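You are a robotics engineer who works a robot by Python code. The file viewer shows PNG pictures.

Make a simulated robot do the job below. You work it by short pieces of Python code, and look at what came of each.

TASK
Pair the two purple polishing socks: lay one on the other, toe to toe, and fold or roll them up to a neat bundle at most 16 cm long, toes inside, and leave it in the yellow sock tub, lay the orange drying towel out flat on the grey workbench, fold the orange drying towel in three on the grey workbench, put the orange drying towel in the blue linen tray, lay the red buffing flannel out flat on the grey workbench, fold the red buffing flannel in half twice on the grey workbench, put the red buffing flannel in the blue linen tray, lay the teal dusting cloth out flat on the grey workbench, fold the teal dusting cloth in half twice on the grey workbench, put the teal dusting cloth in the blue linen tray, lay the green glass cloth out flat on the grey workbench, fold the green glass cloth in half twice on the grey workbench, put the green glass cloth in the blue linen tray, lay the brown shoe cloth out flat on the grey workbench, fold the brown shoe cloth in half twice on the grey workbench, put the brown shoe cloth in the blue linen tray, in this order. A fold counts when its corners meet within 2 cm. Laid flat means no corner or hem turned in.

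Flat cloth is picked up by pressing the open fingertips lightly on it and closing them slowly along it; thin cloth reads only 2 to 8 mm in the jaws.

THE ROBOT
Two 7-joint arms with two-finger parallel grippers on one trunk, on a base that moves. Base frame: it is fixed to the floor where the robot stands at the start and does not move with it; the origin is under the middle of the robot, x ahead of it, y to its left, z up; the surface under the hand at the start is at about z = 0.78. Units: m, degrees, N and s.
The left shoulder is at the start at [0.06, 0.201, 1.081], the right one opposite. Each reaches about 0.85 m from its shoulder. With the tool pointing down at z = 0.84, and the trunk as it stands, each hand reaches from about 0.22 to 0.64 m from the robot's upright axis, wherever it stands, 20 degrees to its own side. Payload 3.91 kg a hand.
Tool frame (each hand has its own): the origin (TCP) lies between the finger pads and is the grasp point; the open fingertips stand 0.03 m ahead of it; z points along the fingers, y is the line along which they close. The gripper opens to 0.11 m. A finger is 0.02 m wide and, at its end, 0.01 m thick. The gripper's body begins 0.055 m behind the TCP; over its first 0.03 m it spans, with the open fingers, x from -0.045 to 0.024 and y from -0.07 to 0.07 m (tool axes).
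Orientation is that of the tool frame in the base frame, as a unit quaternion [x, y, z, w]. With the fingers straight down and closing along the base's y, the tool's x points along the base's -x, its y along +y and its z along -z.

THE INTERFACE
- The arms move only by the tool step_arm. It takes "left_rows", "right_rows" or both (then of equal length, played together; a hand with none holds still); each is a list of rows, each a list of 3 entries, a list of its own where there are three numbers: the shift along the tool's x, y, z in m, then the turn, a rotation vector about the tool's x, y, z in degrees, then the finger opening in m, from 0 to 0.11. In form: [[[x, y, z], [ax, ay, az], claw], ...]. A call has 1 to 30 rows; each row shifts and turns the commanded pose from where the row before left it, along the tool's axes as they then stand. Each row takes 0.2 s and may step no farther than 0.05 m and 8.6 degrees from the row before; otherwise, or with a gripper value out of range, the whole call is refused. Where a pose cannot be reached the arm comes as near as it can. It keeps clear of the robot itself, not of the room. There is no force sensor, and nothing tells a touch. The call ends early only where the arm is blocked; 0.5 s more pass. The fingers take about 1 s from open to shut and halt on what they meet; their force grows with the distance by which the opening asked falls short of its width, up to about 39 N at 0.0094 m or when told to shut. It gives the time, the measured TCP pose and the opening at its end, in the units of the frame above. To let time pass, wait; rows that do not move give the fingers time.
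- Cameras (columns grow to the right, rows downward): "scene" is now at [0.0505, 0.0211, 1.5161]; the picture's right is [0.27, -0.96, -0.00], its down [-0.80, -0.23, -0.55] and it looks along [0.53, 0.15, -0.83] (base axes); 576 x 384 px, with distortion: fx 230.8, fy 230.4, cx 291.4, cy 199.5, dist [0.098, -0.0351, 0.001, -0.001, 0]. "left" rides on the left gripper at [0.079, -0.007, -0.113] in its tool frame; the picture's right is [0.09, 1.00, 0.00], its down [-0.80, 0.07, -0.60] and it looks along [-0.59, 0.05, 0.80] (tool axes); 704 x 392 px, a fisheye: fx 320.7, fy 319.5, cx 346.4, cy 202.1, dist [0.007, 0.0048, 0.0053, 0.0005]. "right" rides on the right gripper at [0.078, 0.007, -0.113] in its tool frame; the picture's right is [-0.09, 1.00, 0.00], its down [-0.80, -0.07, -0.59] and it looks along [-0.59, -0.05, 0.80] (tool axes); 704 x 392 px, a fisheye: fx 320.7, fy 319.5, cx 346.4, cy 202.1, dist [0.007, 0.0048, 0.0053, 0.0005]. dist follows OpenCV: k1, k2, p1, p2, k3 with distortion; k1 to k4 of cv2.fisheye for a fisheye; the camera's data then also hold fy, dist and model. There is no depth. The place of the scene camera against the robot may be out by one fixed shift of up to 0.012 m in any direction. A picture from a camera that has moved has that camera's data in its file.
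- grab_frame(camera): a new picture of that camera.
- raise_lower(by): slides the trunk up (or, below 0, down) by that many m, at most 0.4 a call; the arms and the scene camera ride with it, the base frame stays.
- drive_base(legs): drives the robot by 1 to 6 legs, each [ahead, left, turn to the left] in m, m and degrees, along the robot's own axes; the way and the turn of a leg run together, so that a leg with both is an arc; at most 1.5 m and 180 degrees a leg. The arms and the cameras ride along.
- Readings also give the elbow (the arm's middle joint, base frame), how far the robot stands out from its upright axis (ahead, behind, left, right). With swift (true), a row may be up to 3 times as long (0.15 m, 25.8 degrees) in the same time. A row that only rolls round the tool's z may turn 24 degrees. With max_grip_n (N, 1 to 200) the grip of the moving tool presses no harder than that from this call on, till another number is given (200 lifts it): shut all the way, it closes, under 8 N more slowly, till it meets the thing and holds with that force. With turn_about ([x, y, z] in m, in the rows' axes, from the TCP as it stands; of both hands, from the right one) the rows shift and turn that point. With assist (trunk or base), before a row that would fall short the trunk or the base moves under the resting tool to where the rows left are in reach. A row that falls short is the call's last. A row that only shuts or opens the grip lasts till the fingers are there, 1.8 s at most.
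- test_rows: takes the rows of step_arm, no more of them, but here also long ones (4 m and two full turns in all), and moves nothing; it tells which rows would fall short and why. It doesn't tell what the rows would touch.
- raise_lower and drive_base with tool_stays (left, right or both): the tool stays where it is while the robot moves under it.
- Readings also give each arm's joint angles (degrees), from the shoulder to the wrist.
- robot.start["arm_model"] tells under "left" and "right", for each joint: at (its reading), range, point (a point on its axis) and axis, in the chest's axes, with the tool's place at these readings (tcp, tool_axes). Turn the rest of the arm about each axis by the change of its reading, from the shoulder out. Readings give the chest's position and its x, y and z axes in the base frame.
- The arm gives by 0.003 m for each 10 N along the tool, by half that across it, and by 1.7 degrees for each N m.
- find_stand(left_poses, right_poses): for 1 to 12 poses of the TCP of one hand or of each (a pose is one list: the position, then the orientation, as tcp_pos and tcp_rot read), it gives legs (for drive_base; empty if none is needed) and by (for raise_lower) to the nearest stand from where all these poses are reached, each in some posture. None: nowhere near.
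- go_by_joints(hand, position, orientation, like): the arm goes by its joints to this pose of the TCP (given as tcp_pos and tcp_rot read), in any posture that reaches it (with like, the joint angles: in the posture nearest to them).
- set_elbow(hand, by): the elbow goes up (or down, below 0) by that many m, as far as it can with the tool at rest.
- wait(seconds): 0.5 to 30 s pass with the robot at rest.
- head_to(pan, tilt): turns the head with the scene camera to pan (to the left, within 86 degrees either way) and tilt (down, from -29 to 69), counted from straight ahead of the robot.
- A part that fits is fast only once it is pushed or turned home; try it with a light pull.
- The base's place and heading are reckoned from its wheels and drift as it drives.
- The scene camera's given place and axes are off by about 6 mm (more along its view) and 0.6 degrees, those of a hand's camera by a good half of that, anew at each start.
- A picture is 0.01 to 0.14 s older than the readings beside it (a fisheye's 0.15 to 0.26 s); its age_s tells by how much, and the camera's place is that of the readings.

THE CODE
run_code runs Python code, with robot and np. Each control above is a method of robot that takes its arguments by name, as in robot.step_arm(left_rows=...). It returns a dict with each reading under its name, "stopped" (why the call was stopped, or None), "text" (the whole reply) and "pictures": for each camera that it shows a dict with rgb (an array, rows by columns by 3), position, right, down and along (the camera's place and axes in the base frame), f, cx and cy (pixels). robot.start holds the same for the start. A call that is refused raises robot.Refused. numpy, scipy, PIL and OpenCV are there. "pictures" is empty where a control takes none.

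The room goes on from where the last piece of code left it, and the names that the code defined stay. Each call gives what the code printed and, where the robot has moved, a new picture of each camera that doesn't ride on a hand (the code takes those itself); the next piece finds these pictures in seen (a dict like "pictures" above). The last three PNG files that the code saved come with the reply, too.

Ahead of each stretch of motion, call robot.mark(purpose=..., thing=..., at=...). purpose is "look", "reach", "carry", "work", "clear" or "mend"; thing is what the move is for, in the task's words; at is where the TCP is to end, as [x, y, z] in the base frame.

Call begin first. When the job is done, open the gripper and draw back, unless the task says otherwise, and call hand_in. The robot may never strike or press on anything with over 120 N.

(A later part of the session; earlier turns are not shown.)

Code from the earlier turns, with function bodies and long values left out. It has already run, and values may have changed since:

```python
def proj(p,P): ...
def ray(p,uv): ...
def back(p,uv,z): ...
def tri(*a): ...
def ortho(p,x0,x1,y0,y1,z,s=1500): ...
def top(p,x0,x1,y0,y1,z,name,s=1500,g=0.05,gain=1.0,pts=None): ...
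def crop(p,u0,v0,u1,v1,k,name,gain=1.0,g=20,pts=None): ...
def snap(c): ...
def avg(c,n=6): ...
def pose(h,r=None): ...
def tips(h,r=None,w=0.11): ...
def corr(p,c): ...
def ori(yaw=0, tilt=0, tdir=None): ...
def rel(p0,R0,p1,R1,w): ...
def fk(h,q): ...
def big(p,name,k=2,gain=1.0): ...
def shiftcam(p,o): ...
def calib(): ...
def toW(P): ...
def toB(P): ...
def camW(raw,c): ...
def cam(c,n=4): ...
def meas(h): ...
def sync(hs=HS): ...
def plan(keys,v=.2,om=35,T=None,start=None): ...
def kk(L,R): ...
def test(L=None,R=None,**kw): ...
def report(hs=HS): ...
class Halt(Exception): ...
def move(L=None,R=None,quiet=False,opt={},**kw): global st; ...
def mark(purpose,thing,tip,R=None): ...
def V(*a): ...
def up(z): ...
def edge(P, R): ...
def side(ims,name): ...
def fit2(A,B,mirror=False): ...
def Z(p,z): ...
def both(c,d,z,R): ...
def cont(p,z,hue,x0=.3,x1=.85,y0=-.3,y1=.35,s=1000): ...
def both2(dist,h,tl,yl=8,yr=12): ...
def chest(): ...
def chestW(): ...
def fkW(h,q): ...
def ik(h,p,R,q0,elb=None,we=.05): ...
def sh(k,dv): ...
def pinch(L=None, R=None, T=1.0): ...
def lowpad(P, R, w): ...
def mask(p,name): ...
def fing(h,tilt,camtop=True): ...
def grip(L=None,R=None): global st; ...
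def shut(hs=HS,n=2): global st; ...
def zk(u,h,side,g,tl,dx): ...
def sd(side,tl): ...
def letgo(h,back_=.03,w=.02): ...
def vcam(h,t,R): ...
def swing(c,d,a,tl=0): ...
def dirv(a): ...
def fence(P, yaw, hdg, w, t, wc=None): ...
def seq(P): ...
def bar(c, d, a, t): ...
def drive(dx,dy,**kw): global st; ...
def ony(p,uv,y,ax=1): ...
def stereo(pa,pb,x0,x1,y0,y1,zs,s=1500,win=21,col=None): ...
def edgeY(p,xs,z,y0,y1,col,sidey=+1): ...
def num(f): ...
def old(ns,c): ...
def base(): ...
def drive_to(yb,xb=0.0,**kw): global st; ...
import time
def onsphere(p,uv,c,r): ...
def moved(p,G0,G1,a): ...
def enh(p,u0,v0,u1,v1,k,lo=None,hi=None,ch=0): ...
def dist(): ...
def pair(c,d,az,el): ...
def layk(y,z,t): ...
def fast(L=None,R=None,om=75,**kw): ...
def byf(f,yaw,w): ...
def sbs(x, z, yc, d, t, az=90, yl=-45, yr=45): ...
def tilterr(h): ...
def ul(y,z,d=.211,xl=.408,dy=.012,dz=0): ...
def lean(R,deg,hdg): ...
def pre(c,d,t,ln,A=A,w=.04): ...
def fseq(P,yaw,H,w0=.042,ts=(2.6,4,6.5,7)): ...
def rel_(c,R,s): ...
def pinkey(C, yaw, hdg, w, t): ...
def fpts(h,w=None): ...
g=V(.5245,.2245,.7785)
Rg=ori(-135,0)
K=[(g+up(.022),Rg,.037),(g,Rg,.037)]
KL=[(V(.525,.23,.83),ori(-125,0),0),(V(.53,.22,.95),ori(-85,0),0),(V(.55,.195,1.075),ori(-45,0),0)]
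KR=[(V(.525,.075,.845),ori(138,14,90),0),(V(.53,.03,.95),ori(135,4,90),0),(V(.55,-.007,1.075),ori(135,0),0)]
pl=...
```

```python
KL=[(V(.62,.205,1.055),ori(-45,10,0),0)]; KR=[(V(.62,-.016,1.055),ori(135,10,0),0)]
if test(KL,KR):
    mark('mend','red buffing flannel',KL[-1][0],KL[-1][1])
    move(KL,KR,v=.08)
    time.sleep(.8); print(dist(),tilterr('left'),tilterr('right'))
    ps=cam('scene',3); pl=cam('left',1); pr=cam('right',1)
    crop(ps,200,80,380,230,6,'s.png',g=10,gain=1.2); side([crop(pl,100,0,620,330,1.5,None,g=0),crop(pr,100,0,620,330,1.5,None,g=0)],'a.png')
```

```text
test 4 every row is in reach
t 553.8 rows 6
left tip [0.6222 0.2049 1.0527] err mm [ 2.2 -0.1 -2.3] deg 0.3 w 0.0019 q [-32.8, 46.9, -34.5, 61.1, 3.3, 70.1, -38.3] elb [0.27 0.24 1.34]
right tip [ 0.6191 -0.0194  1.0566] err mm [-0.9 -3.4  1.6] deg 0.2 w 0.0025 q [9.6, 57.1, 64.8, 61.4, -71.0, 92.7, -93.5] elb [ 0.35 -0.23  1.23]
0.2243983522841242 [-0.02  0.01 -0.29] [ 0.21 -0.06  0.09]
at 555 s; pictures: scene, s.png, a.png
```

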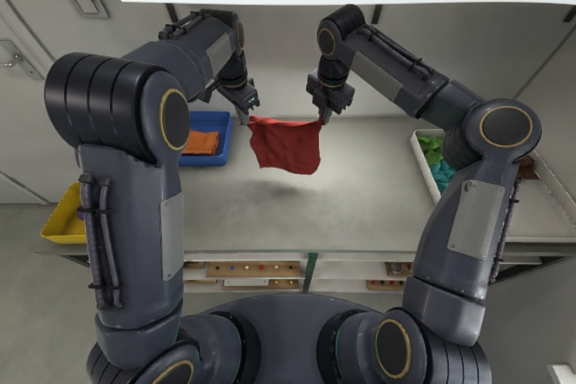

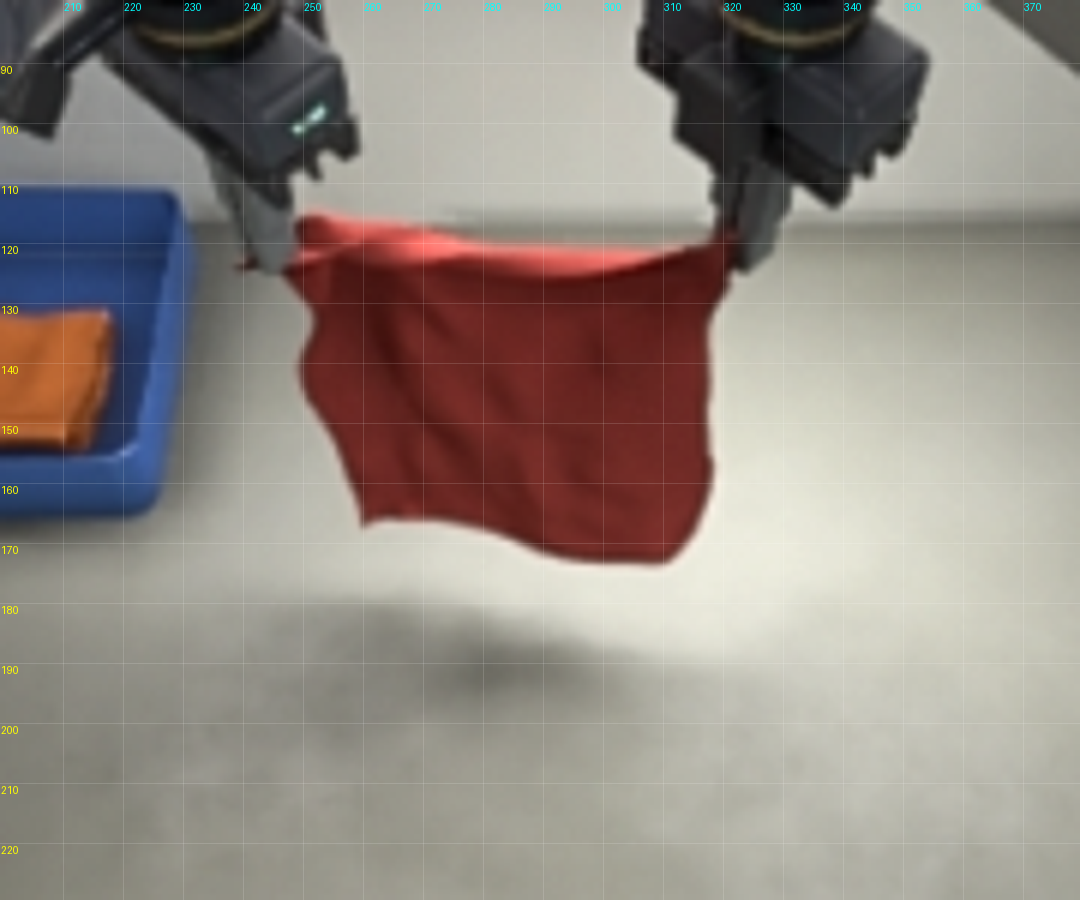

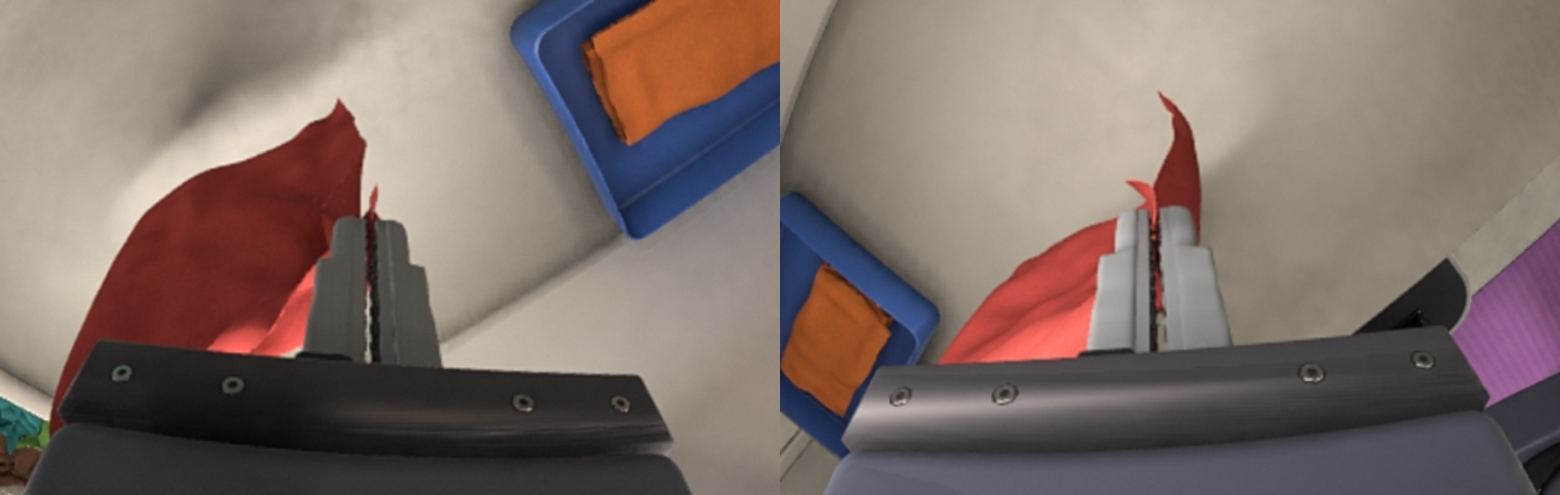

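```python
KL=[(V(.62,.203,1.05),ori(-90,3,0),0),(V(.618,.203,1.048),ori(-135,0),0)]; KR=[None,(V(.621,-.016,1.046),ori(135,0),0)]
mark('mend','red buffing flannel',KL[-1][0],KL[-1][1])
fast(KL,KR,om=60)
time.sleep(1.0); print(dist(),tilterr('left'),tilterr('right'))
ps=cam('scene',3); pl=cam('left',2); pr=cam('right',2)
crop(ps,200,80,380,230,6,'s.png',g=10,gain=1.2); side([crop(pl,100,0,620,330,1.5,None,g=20),crop(pr,100,0,620,330,1.5,None,g=20)],'a.png')
```

```text
test 9 every row is in reach
t 557.3 rows 9
left tip [0.6211 0.2019 1.0481] err mm [ 3.1 -1.1  0.1] deg 0.2 w 0.0022 q [-21.0, 51.7, -14.9, 47.1, -7.9, 85.8, -123.1] elb [0.31 0.27 1.31]
right tip [ 0.6194 -0.0172  1.046 ] err mm [-1.6 -1.2  0. ] deg 0.6 w 0.0025 q [4.0, 62.4, 62.5, 47.0, -68.0, 102.1, -100.4] elb [ 0.36 -0.19  1.21]
0.21917514067187618 [-0.1  -0.05 -0.14] [ 0.54 -0.18 -0.18]
at 559 s; pictures: scene, s.png, a.png
```

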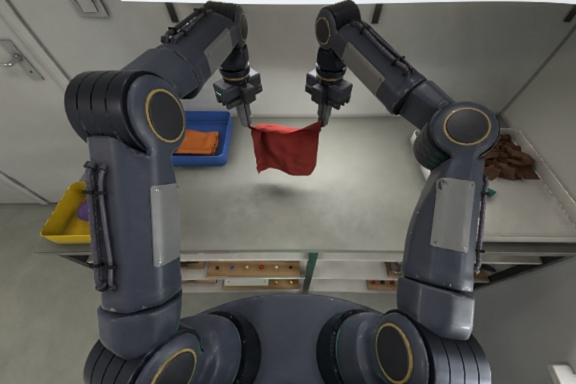

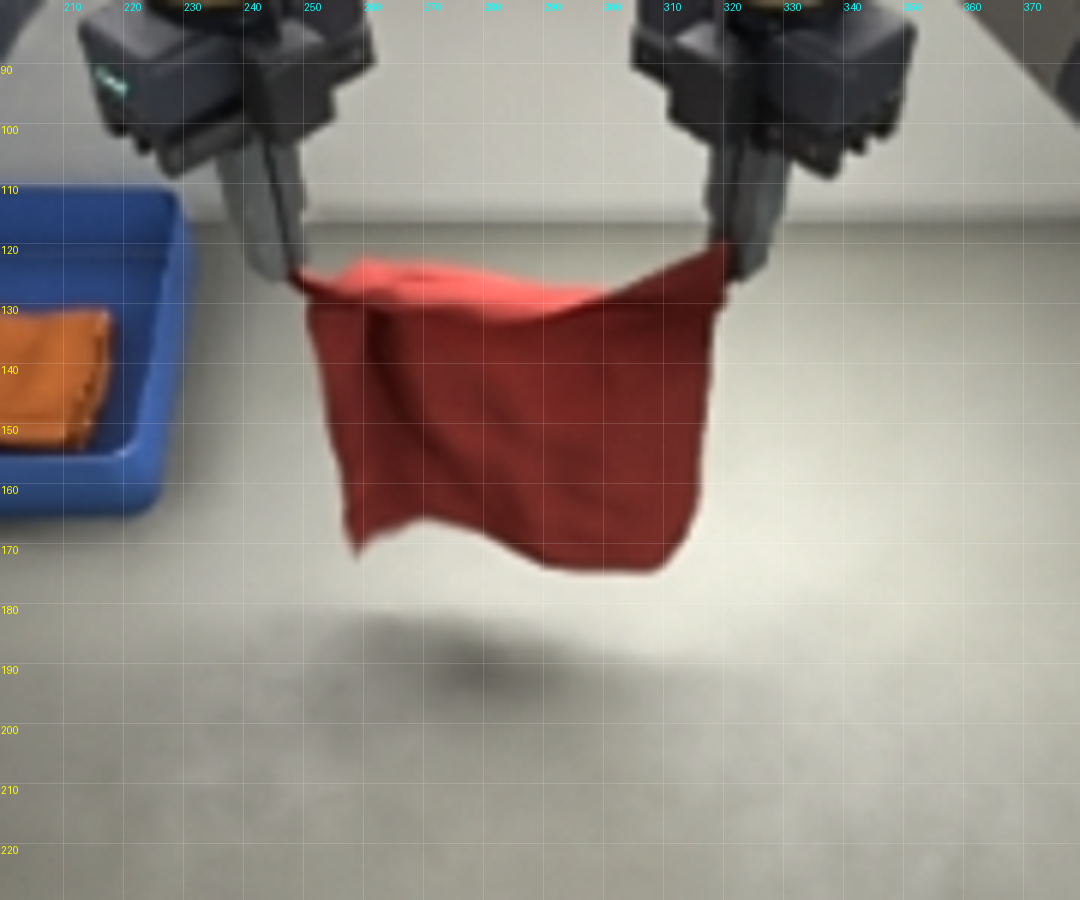

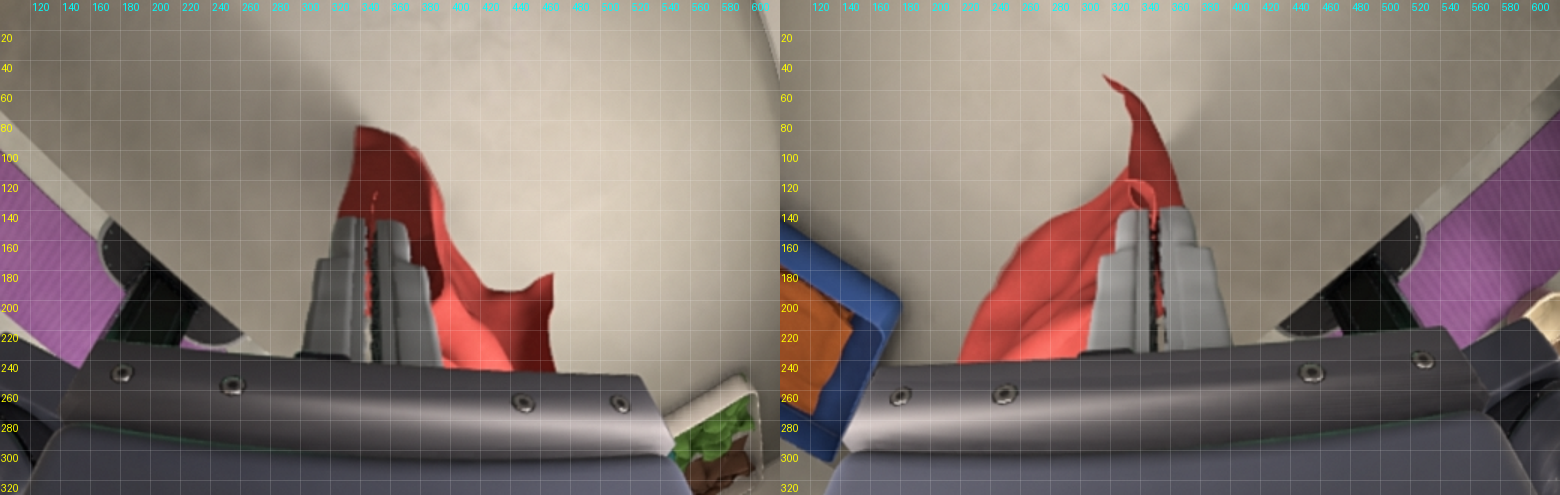

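```python
KL=[(V(.620,.211,1.045),ori(-135,0),0)]; KR=[(V(.624,-.024,1.043),ori(135,0),0)]
move(KL,KR,v=.03)
time.sleep(1.0); print(dist(),tilterr('left'),tilterr('right'))
ps=cam('scene',3); pl=cam('left',2); pr=cam('right',2)
crop(ps,220,100,360,200,7,'s.png',g=10,gain=1.2); side([top(p,.48,.72,-.10,.28,.795,None,s=2000,g=.02) for p in(pl,pr)],'a.png')
```

```text
t 560.9 rows 3
left tip [0.6215 0.2067 1.0452] err mm [ 1.5 -4.3  0.2] deg 0.6 w 0.002 q [-20.2, 51.6, -14.7, 47.4, -7.7, 85.5, -123.8] elb [0.31 0.27 1.3 ]
right tip [ 0.6211 -0.0239  1.0454] err mm [-2.9  0.1  2.4] deg 0.8 w 0.0025 q [4.8, 62.3, 62.4, 47.1, -67.8, 101.6, -101.1] elb [ 0.36 -0.2   1.21]
0.23056922431297888 [-0.41 -0.46 -0.03] [ 0.73 -0.36 -0.18]
at 563 s; pictures: scene, s.png, a.png
```

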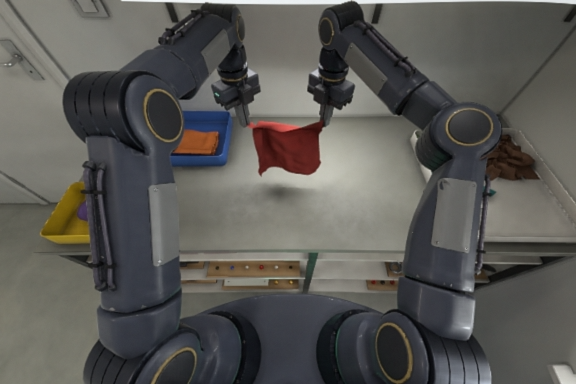

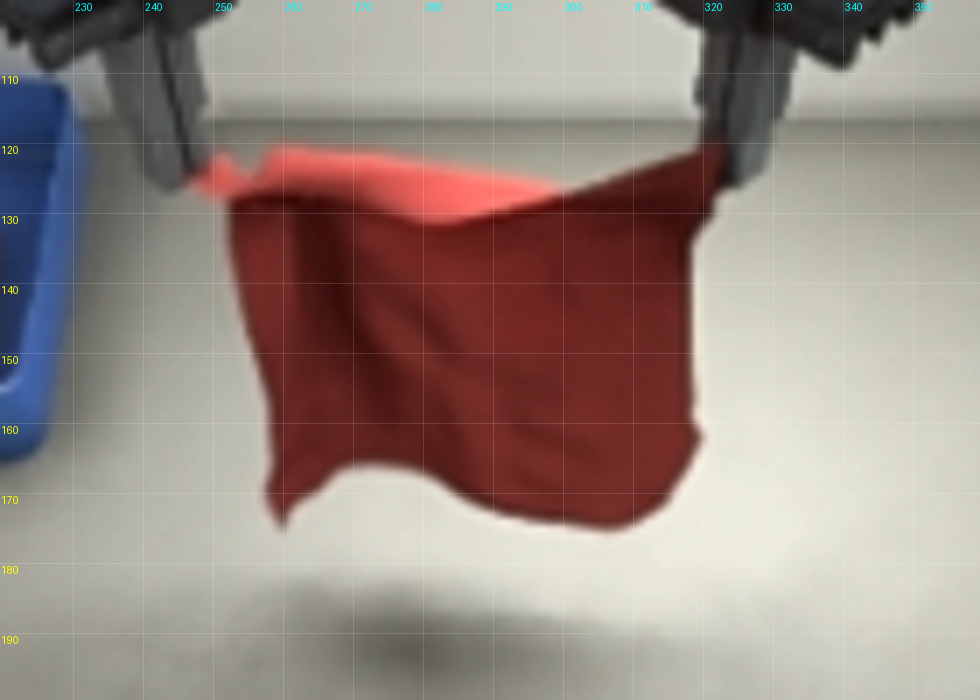

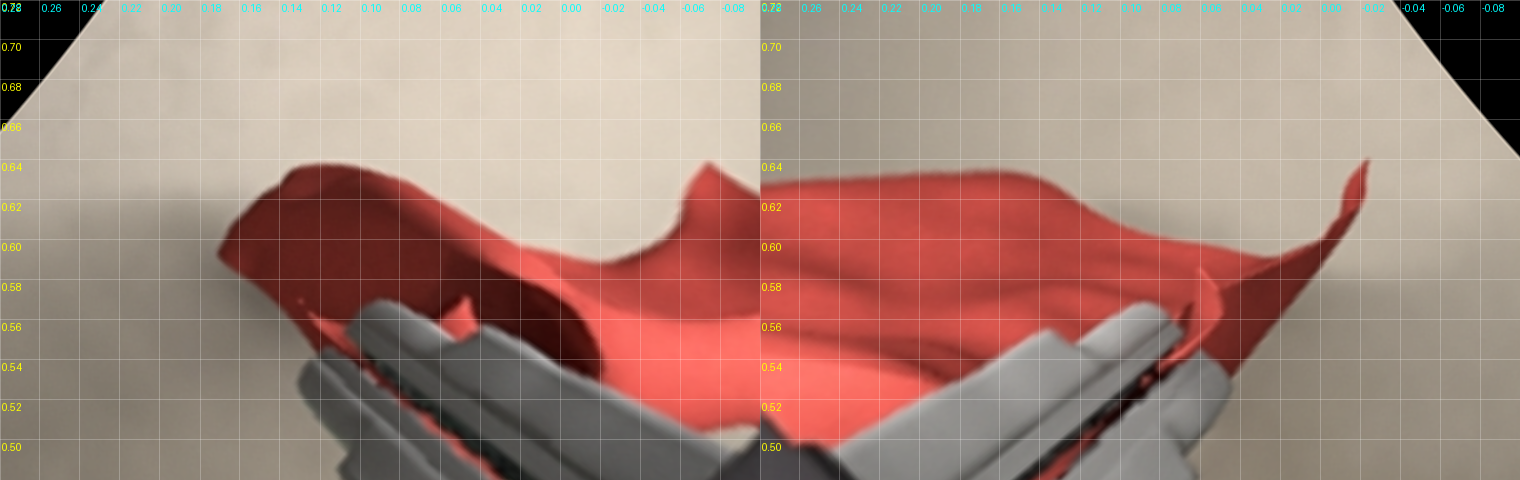

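```python
KL=[(V(.52,.205,1.055),ori(-90,0),0),(V(.395,.205,1.05),ori(-45,0),0)]; KR=[(V(.52,-.018,1.05),ori(115,0),0),(V(.398,-.022,1.042),ori(92,0),0)]
mark('mend','red buffing flannel',KL[-1][0],KL[-1][1])
fast(KL,KR,om=50,v=.13)
time.sleep(1.2); print(dist(),tilterr('left'),tilterr('right'))
ps=cam('scene',3); pl=cam('left',2); pr=cam('right',2)
crop(ps,200,130,380,260,6,'s.png',g=10,gain=1.2); side([top(p,.30,.54,-.10,.28,.795,None,s=2000,g=.02) for p in(pl,pr)],'a.png')
```

```text
test 11 every row is in reach
t 565.9 rows 11
left tip [0.3978 0.2039 1.0503] err mm [ 2.8 -1.1  0.3] deg 0.4 w 0.002 q [-55.4, 19.3, -38.9, 104.2, -7.8, 67.1, -23.9] elb [0.13 0.31 1.41]
right tip [ 0.3967 -0.0242  1.0426] err mm [-1.3 -2.2  0.6] deg 0.5 w 0.0025 q [27.0, 36.5, 74.0, 104.9, -48.4, 85.6, -30.4] elb [ 0.25 -0.3   1.3 ]
0.22826341492623048 [-0.04  0.25 -0.33] [ 0.43 -0.21  0.06]
at 567 s; pictures: scene, s.png, a.png
```

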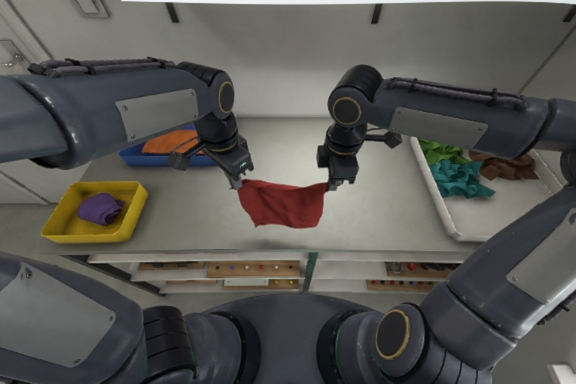

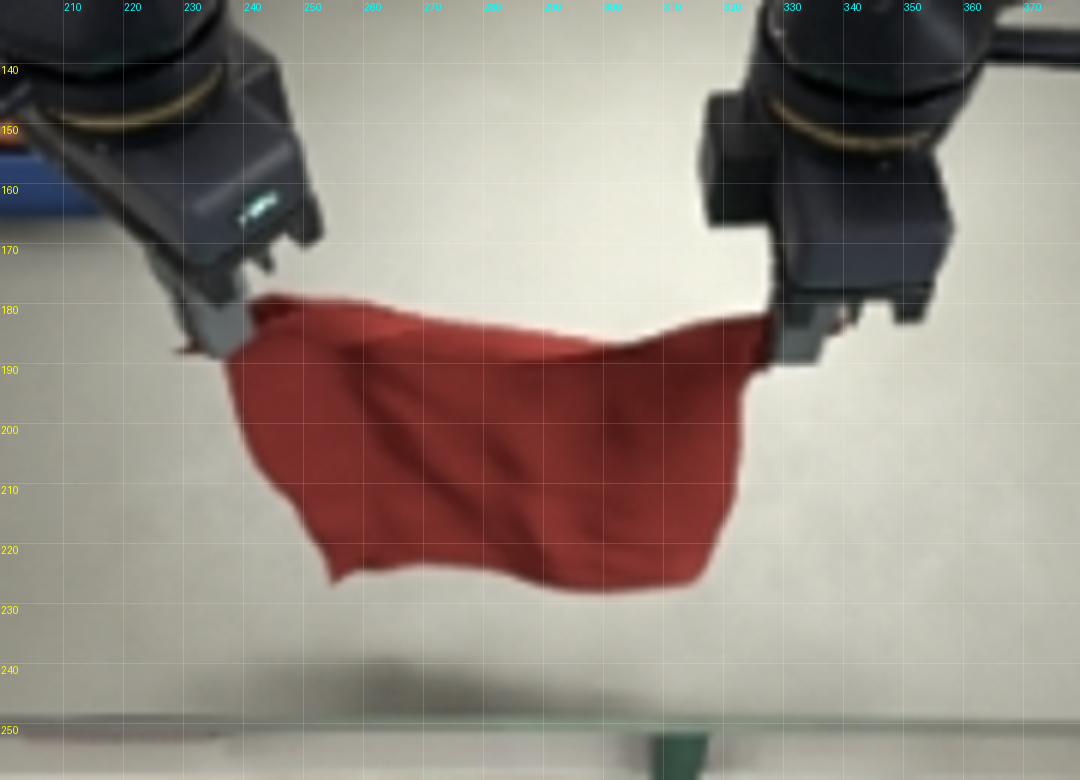

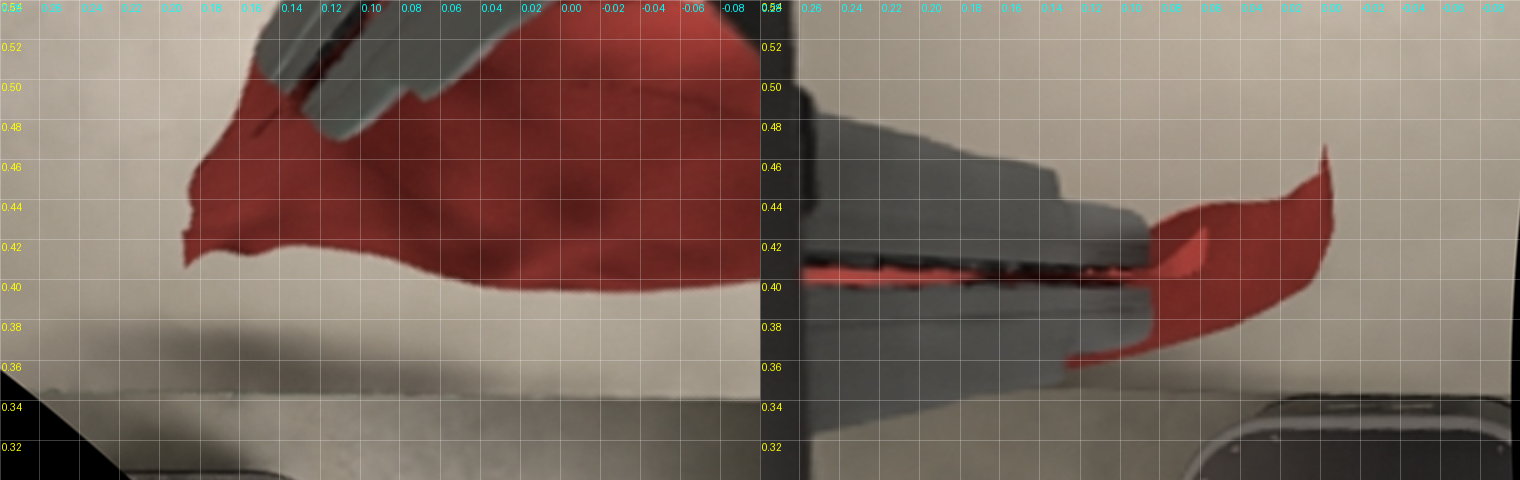

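```python
KL=[(V(.385,.205,1.047),ori(-45,0),0)]; KR=[(V(.388,-.022,1.04),ori(42,0),0)]
mark('mend','red buffing flannel',KR[-1][0],KR[-1][1])
fast(KL,KR,om=45)
time.sleep(1.2); print(dist(),tilterr('left'),tilterr('right'))
ps=cam('scene',3); pl=cam('left',2); pr=cam('right',2)
crop(ps,200,130,380,260,6,'s.png',g=10,gain=1.2); side([top(p,.30,.54,-.10,.28,.795,None,s=2000,g=.02) for p in(pl,pr)],'a.png')
```

```text
test 7 every row is in reach
t 569.2 rows 7
left tip [0.3877 0.2042 1.047 ] err mm [ 2.7 -0.8  0. ] deg 0.3 w 0.002 q [-56.7, 17.8, -38.8, 106.3, -8.7, 66.5, -22.4] elb [0.12 0.31 1.41]
right tip [ 0.386  -0.0235  1.0412] err mm [-2.  -1.5  1.2] deg 0.4 w 0.0025 q [23.1, 28.6, 64.8, 106.9, -41.4, 79.2, 15.0] elb [ 0.21 -0.28  1.33]
0.22779596608273464 [ 0.04  0.11 -0.33] [-0.06 -0.41  0.04]
at 569 s; pictures: scene, s.png, a.png
```

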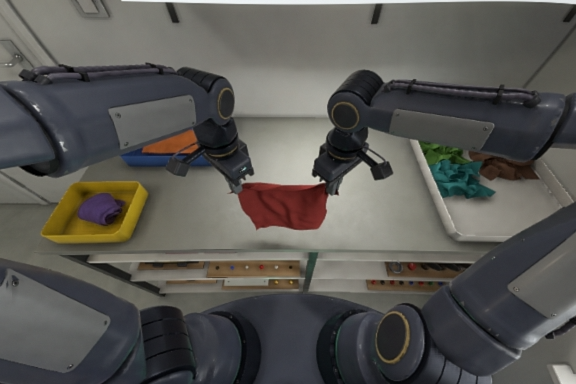

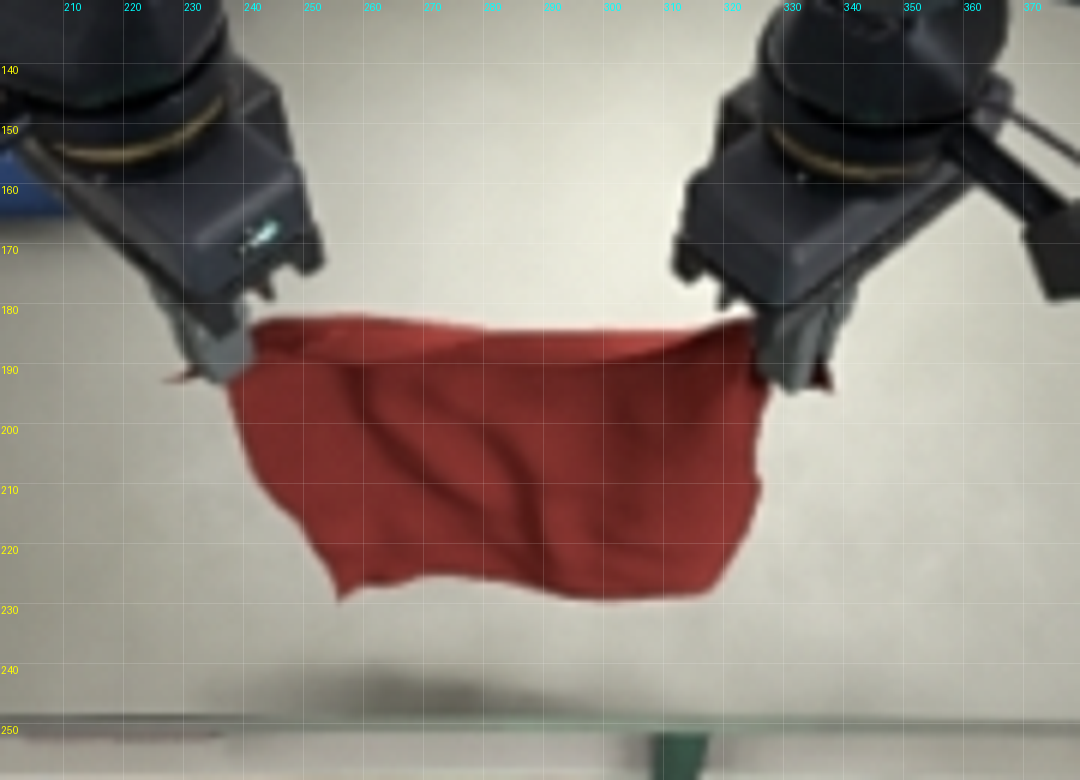

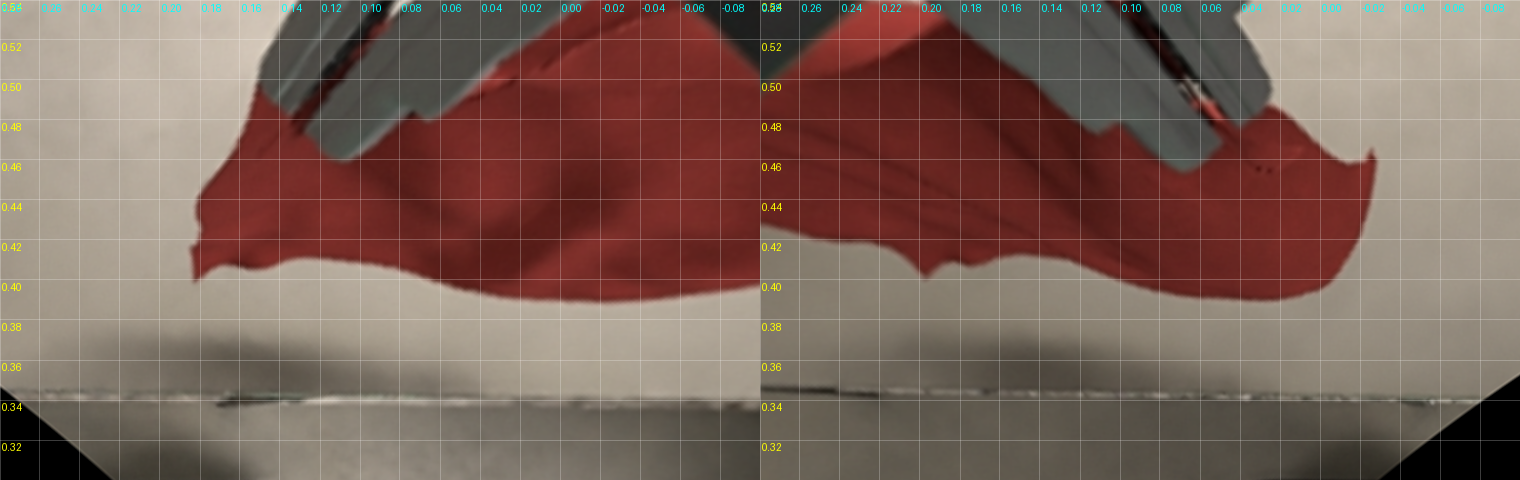

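```python
def us(x,z,d=.227,yc=.0915,dz=-.004,dx=.003,yl=-45,yr=43): return (V(x,yc+d/2,z),ori(yl,0),0),(V(x+dx,yc-d/2,z+dz),ori(yr,0),0)
K=[us(.40,1.028),us(.445,1.003),us(.50,.978),us(.545,.95)]
KL=[k[0] for k in K]; KR=[k[1] for k in K]
mark('work','red buffing flannel',KL[-1][0],KL[-1][1])
move(KL,KR,v=.1)
time.sleep(.5); print(dist())
ps=cam('scene',3); pl=cam('left',2); pr=cam('right',2)
crop(ps,200,130,380,260,6,'s.png',g=10,gain=1.2); side([top(p,.38,.64,-.10,.28,.781,None,s=2000,g=.02,gain=1.2) for p in(pl,pr)],'a.png')
```

```text
t 572.0 rows 11
left tip [0.548  0.2032 0.9486] err mm [ 3.  -1.8 -1.4] deg 0.1 w 0.002 q [-32.5, 47.3, -32.1, 79.8, 3.6, 61.0, -37.9] elb [0.27 0.24 1.34]
right tip [ 0.5476 -0.0245  0.9473] err mm [-0.4 -2.5  1.3] deg 0.5 w 0.0025 q [14.0, 54.4, 50.2, 79.7, -58.1, 79.5, 3.7] elb [ 0.33 -0.25  1.24]
0.22772268853489222
at 572 s; pictures: scene, s.png, a.png
```

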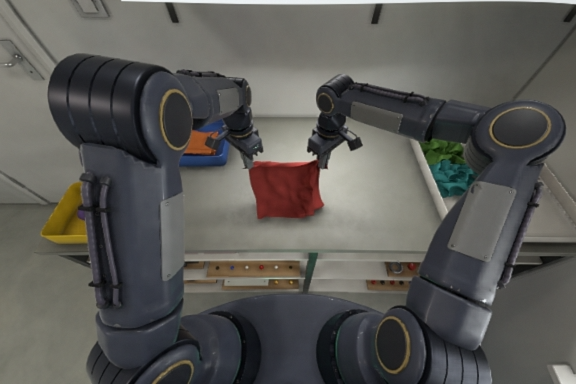

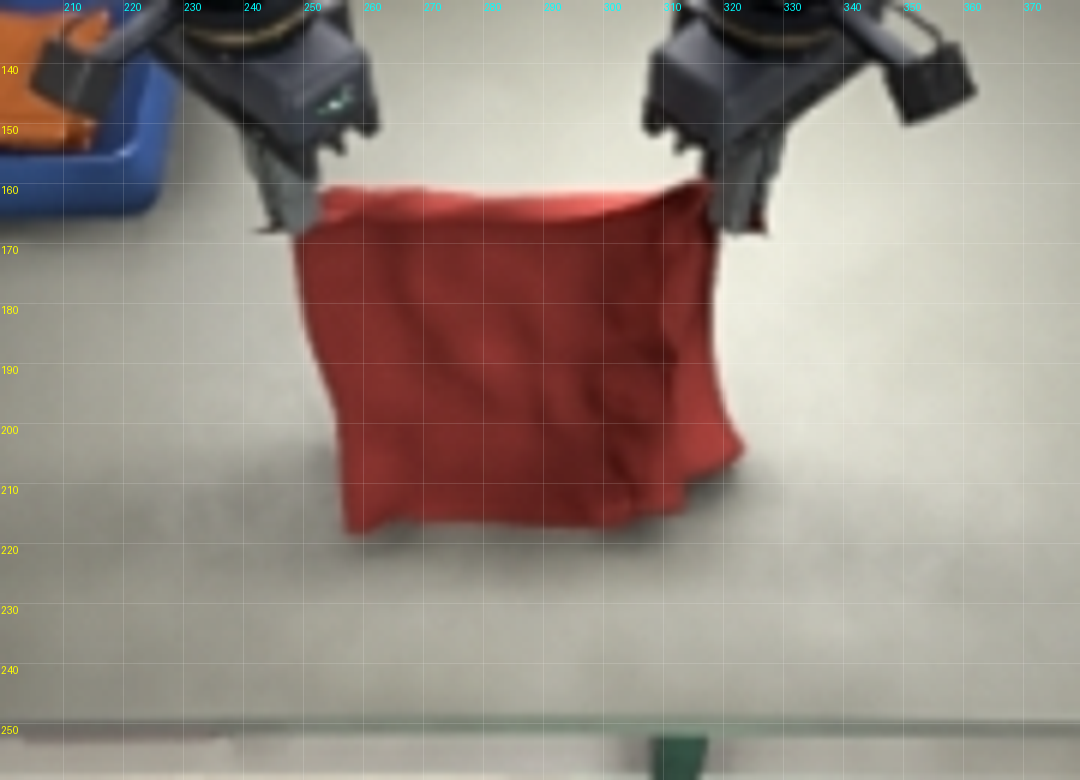

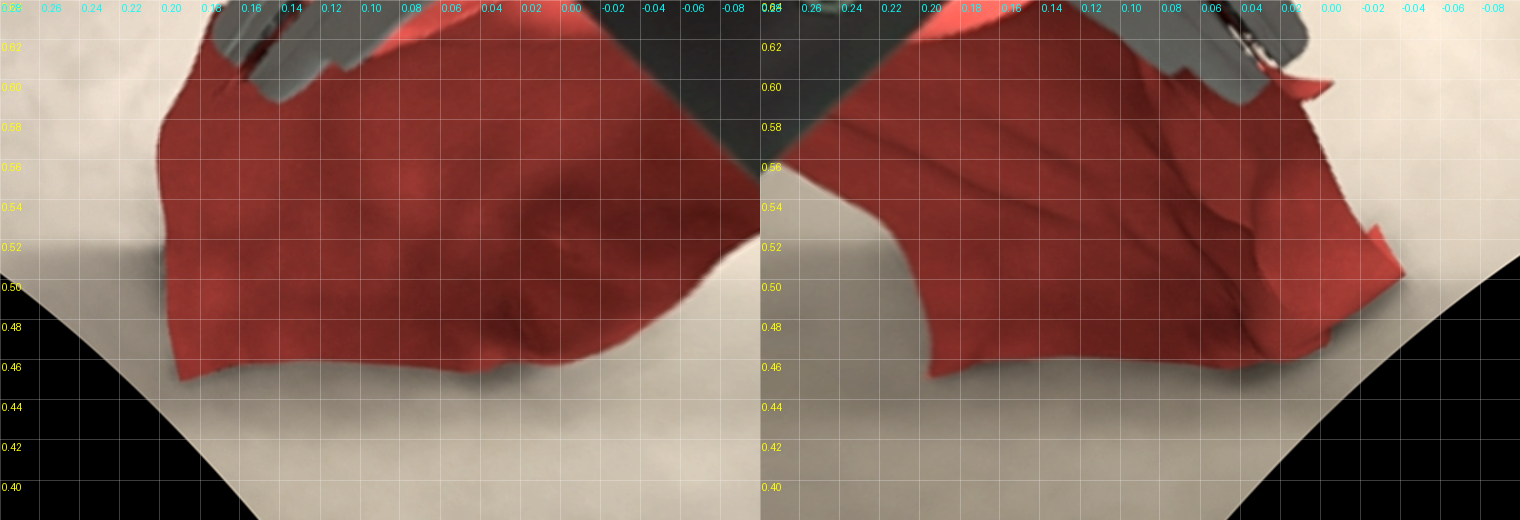

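```python
K=[us(.575,.943,yc=.112),us(.60,.938,yc=.135)]
KL=[k[0] for k in K]; KR=[k[1] for k in K]
mark('mend','red buffing flannel',KL[-1][0],KL[-1][1])
move(KL,KR,v=.08)
time.sleep(.5); print(dist())
ps=cam('scene',3); pl=cam('left',2); pr=cam('right',2)
crop(ps,200,130,380,260,6,'s.png',g=10,gain=1.2); side([top(p,.42,.68,-.06,.32,.781,None,s=2000,g=.02,gain=1.2) for p in(pl,pr)],'a.png')
```

```text
t 573.8 rows 6
left tip [0.6026 0.2494 0.9373] err mm [ 2.6  0.9 -0.7] deg 0.4 w 0.002 q [-22.6, 53.2, -30.4, 66.3, 4.3, 65.9, -43.7] elb [0.31 0.26 1.3 ]
right tip [0.601  0.0206 0.9353] err mm [-2.  -0.9  1.3] deg 0.5 w 0.0025 q [4.1, 64.1, 46.7, 61.5, -59.4, 83.1, -0.6] elb [ 0.37 -0.19  1.21]
0.22885456498293802
at 574 s; pictures: scene, s.png, a.png
```

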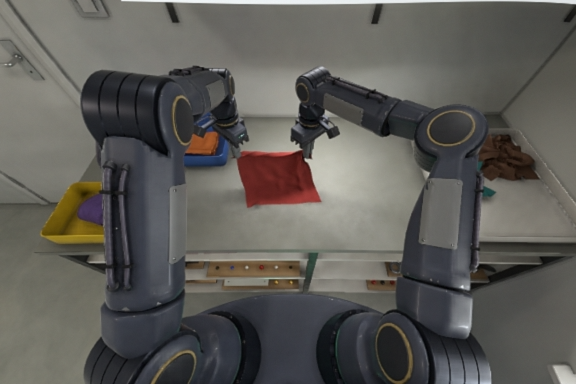

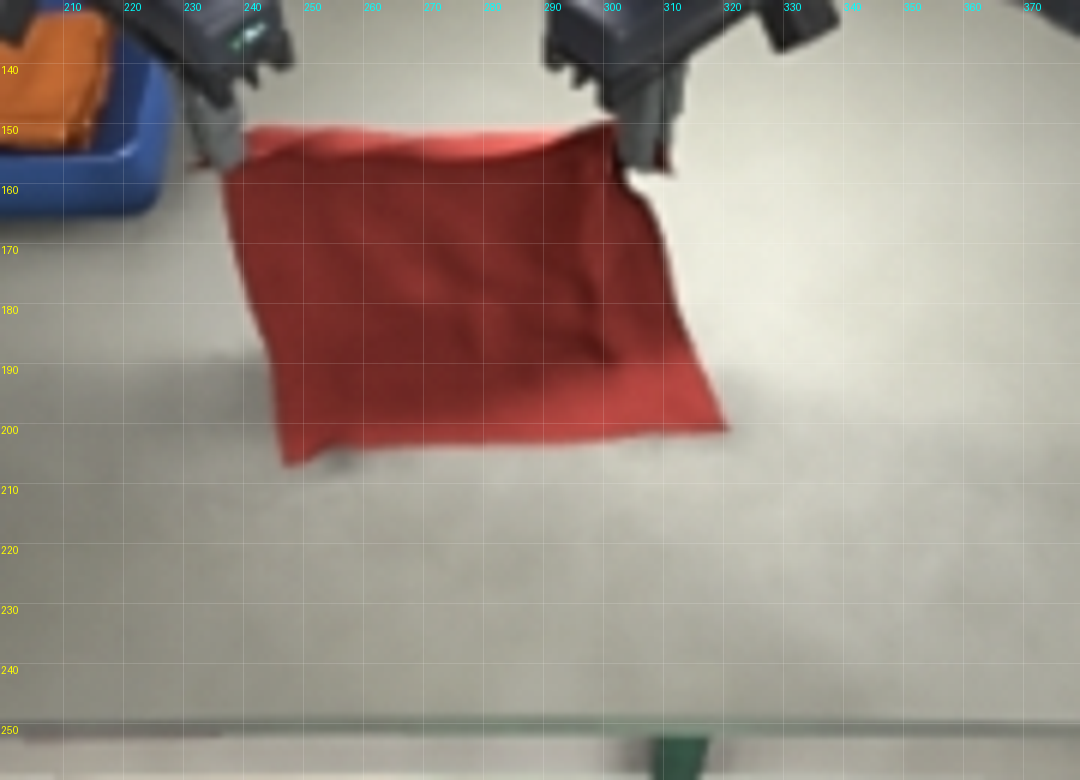

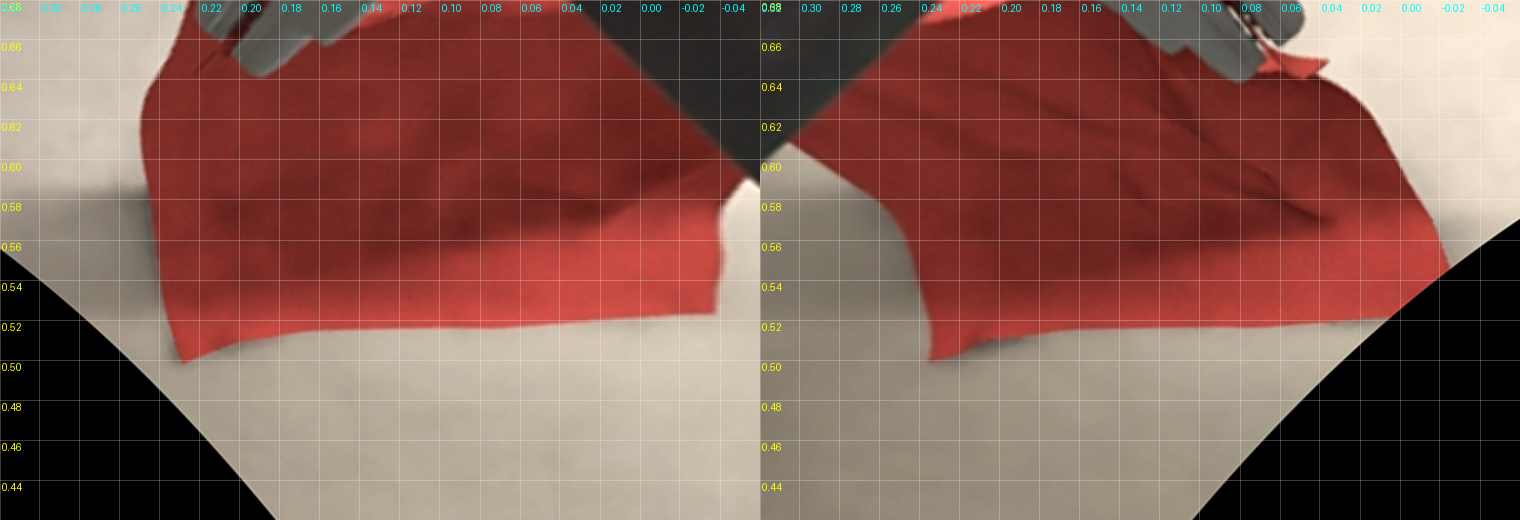

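```python
def us(x,z,d=.227,yc=.10,dz=-.003,dx=.004,yl=-45,yr=43,t=0): return (V(x,yc+d/2,z),ori(yl,t,0),0),(V(x+dx,yc-d/2,z+dz),ori(yr,t,0),0)
K=[us(.635,.905,yc=.115,t=3,dx=.008),us(.678,.868,yc=.104,t=8,dx=.012),us(.655,.864,t=5,dx=.012,d=.226),us(.605,.858,dx=.012,d=.225),us(.565,.832,dx=.014,d=.224,dz=-.002),us(.542,.80,dx=.016,d=.223,dz=-.001)]
KL=[k[0] for k in K]; KR=[k[1] for k in K]
if test(KL,KR,v=.1):
    mark('work','red buffing flannel',KL[-1][0],KL[-1][1])
    move(KL,KR,v=.09)
    time.sleep(.4); print(dist())
    ps=cam('scene',3); pl=cam('left',2); pr=cam('right',2)
    side([crop(pl,100,0,620,300,1.5,None,g=0),crop(pr,100,0,620,300,1.5,None,g=0)],'s.png')
    side([top(pl,.48,.68,.14,.28,.782,None,s=4000,g=.02,gain=1.2),top(pr,.48,.68,-.07,.07,.782,None,s=4000,g=.02,gain=1.2)],'a.png')
    top(ps,.46,.72,-.08,.28,.782,'b.png',s=2500,g=.02,gain=1.2)
```

```text
test 16 every row is in reach
t 578.2 rows 17
left tip [0.5424 0.2124 0.8007] err mm [0.4 0.9 0.7] deg 0.2 w 0.002 q [-24.3, 61.3, -28.2, 84.2, 7.2, 41.2, -41.4] elb [0.33 0.23 1.27]
right tip [ 0.5575 -0.0141  0.8014] err mm [-0.5 -2.6  2.4] deg 0.7 w 0.0025 q [14.6, 69.1, 42.0, 79.6, -68.9, 65.7, 7.7] elb [ 0.37 -0.23  1.17]
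0.22699957462227746
at 578 s; pictures: scene, s.png, a.png, b.png
```

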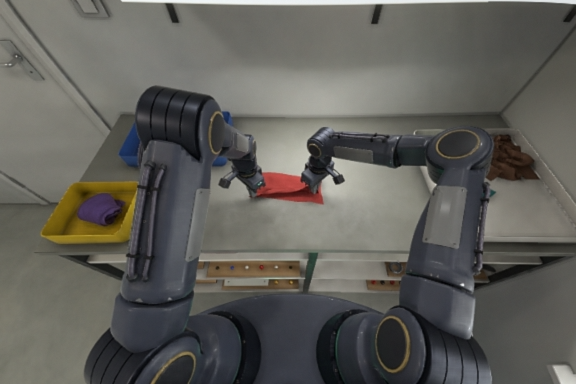

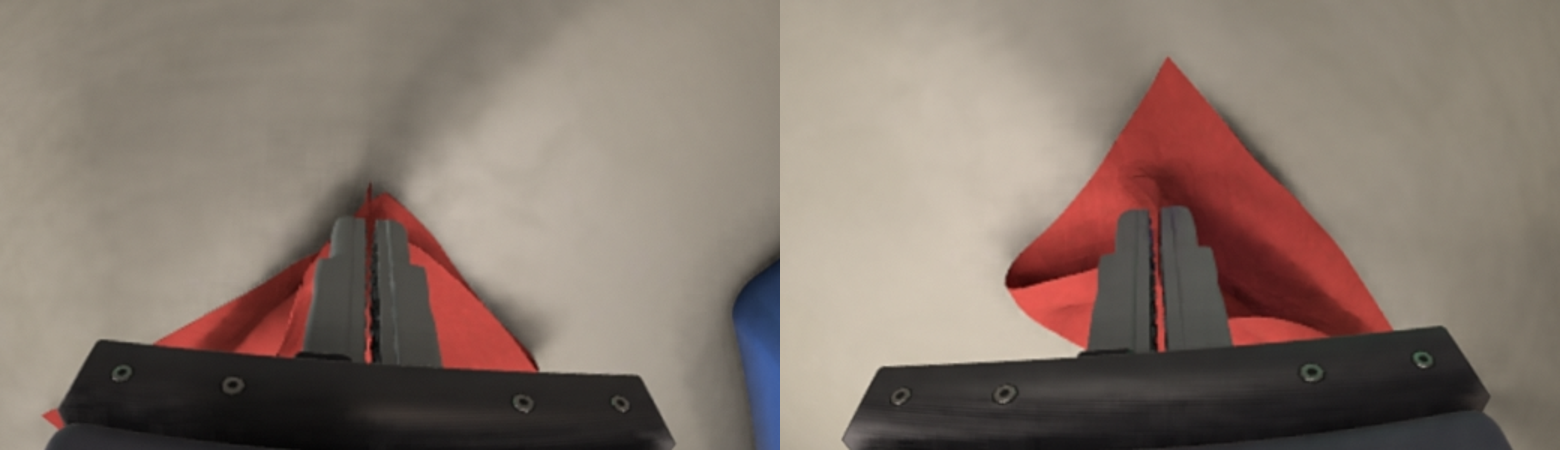

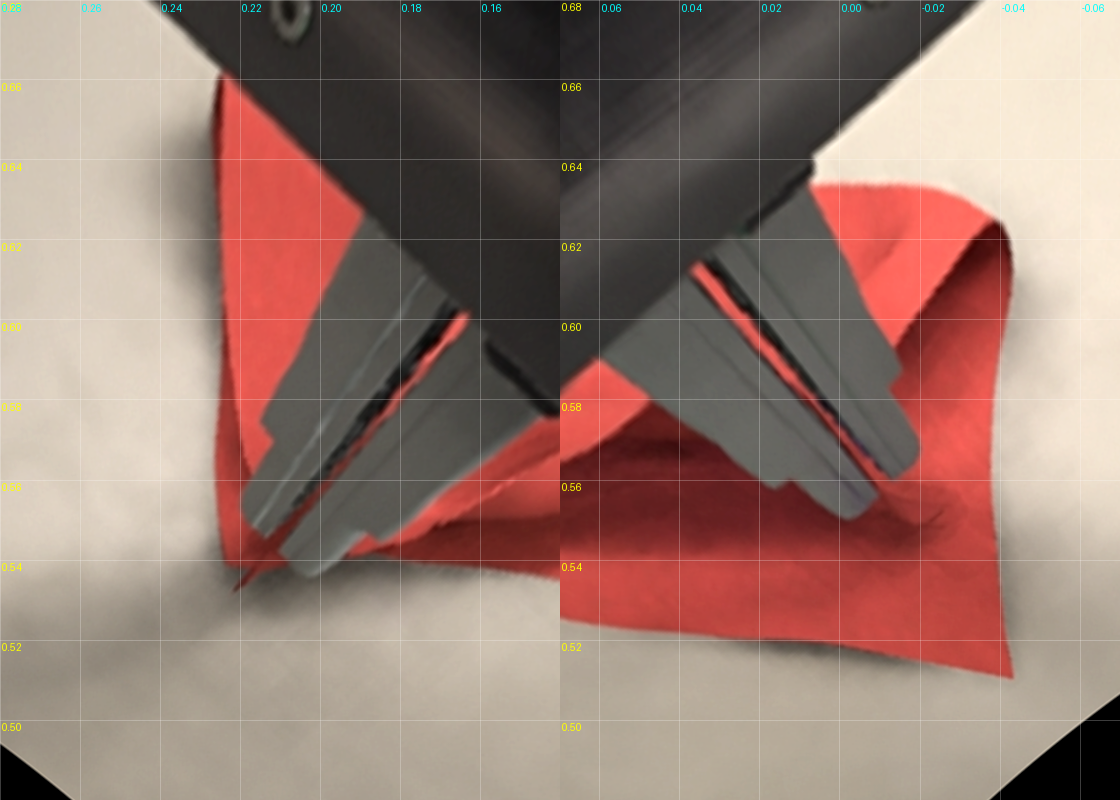

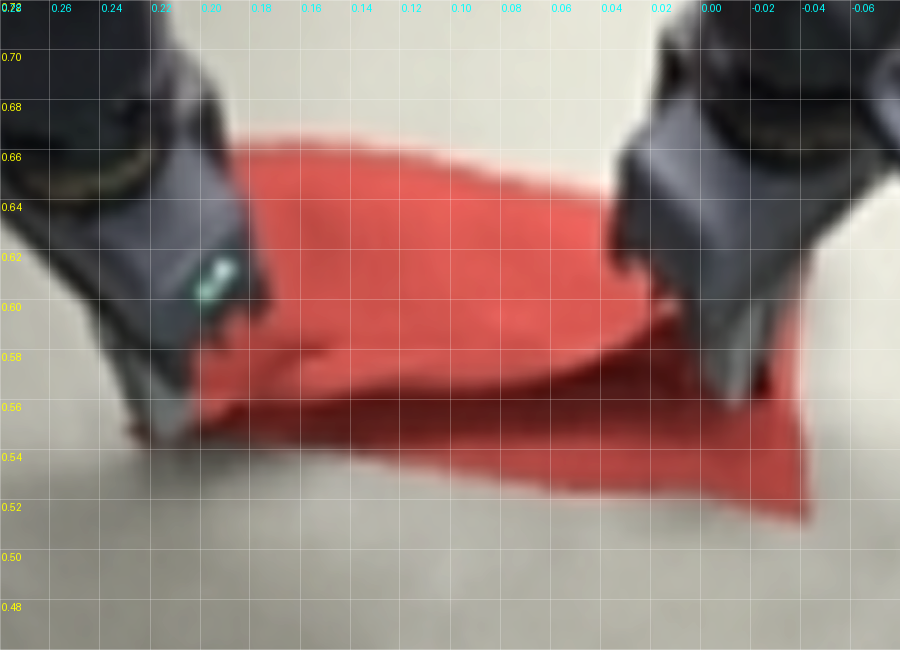

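```python
KL=[(V(.585,.208,.848),ori(-47,0),0),(V(.652,.203,.858),ori(-49,3,0),0),(V(.62,.203,.852),ori(-51,0),0),(V(.582,.204,.825),ori(-51,0),0),(V(.559,.205,.80),ori(-51,0),0)]
KR=[(V(.585,-.015,.84),ori(70,0),0),(V(.645,-.020,.845),ori(105,3,0),0),(V(.612,-.02,.84),ori(118,0),0),(V(.575,-.018,.82),ori(118,5,28),0),(V(.553,-.017,.80),ori(118,12,28),0)]
if test(KL,KR,v=.1,om=42):
    mark('mend','red buffing flannel',KL[-1][0],KL[-1][1])
    move(KL,KR,v=.09,om=42)
    time.sleep(.4); print(dist())
    ps=cam('scene',3); pl=cam('left',2); pr=cam('right',2)
    side([crop(pl,100,0,620,300,1.5,None,g=0),crop(pr,100,0,620,300,1.5,None,g=0)],'s.png')
    side([top(pl,.48,.70,.14,.28,.782,None,s=4000,g=.02,gain=1.2),top(pr,.48,.70,-.07,.07,.782,None,s=4000,g=.02,gain=1.2)],'a.png')
    top(ps,.46,.72,-.08,.28,.782,'b.png',s=2500,g=.02,gain=1.2)
```

```text
test 15 every row is in reach
t 581.8 rows 16
left tip [0.5608 0.206  0.799 ] err mm [ 1.8  1.  -1. ] deg 0.7 w 0.002 q [-23.1, 63.0, -27.0, 79.3, 5.9, 43.8, -45.5] elb [0.34 0.22 1.26]
right tip [ 0.5516 -0.0199  0.8008] err mm [-1.4 -2.9  0.8] deg 0.4 w 0.0025 q [24.4, 67.4, 48.5, 92.9, -84.0, 56.5, -57.0] elb [ 0.35 -0.29  1.15]
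0.22615740002150284
at 582 s; pictures: scene, s.png, a.png, b.png
```

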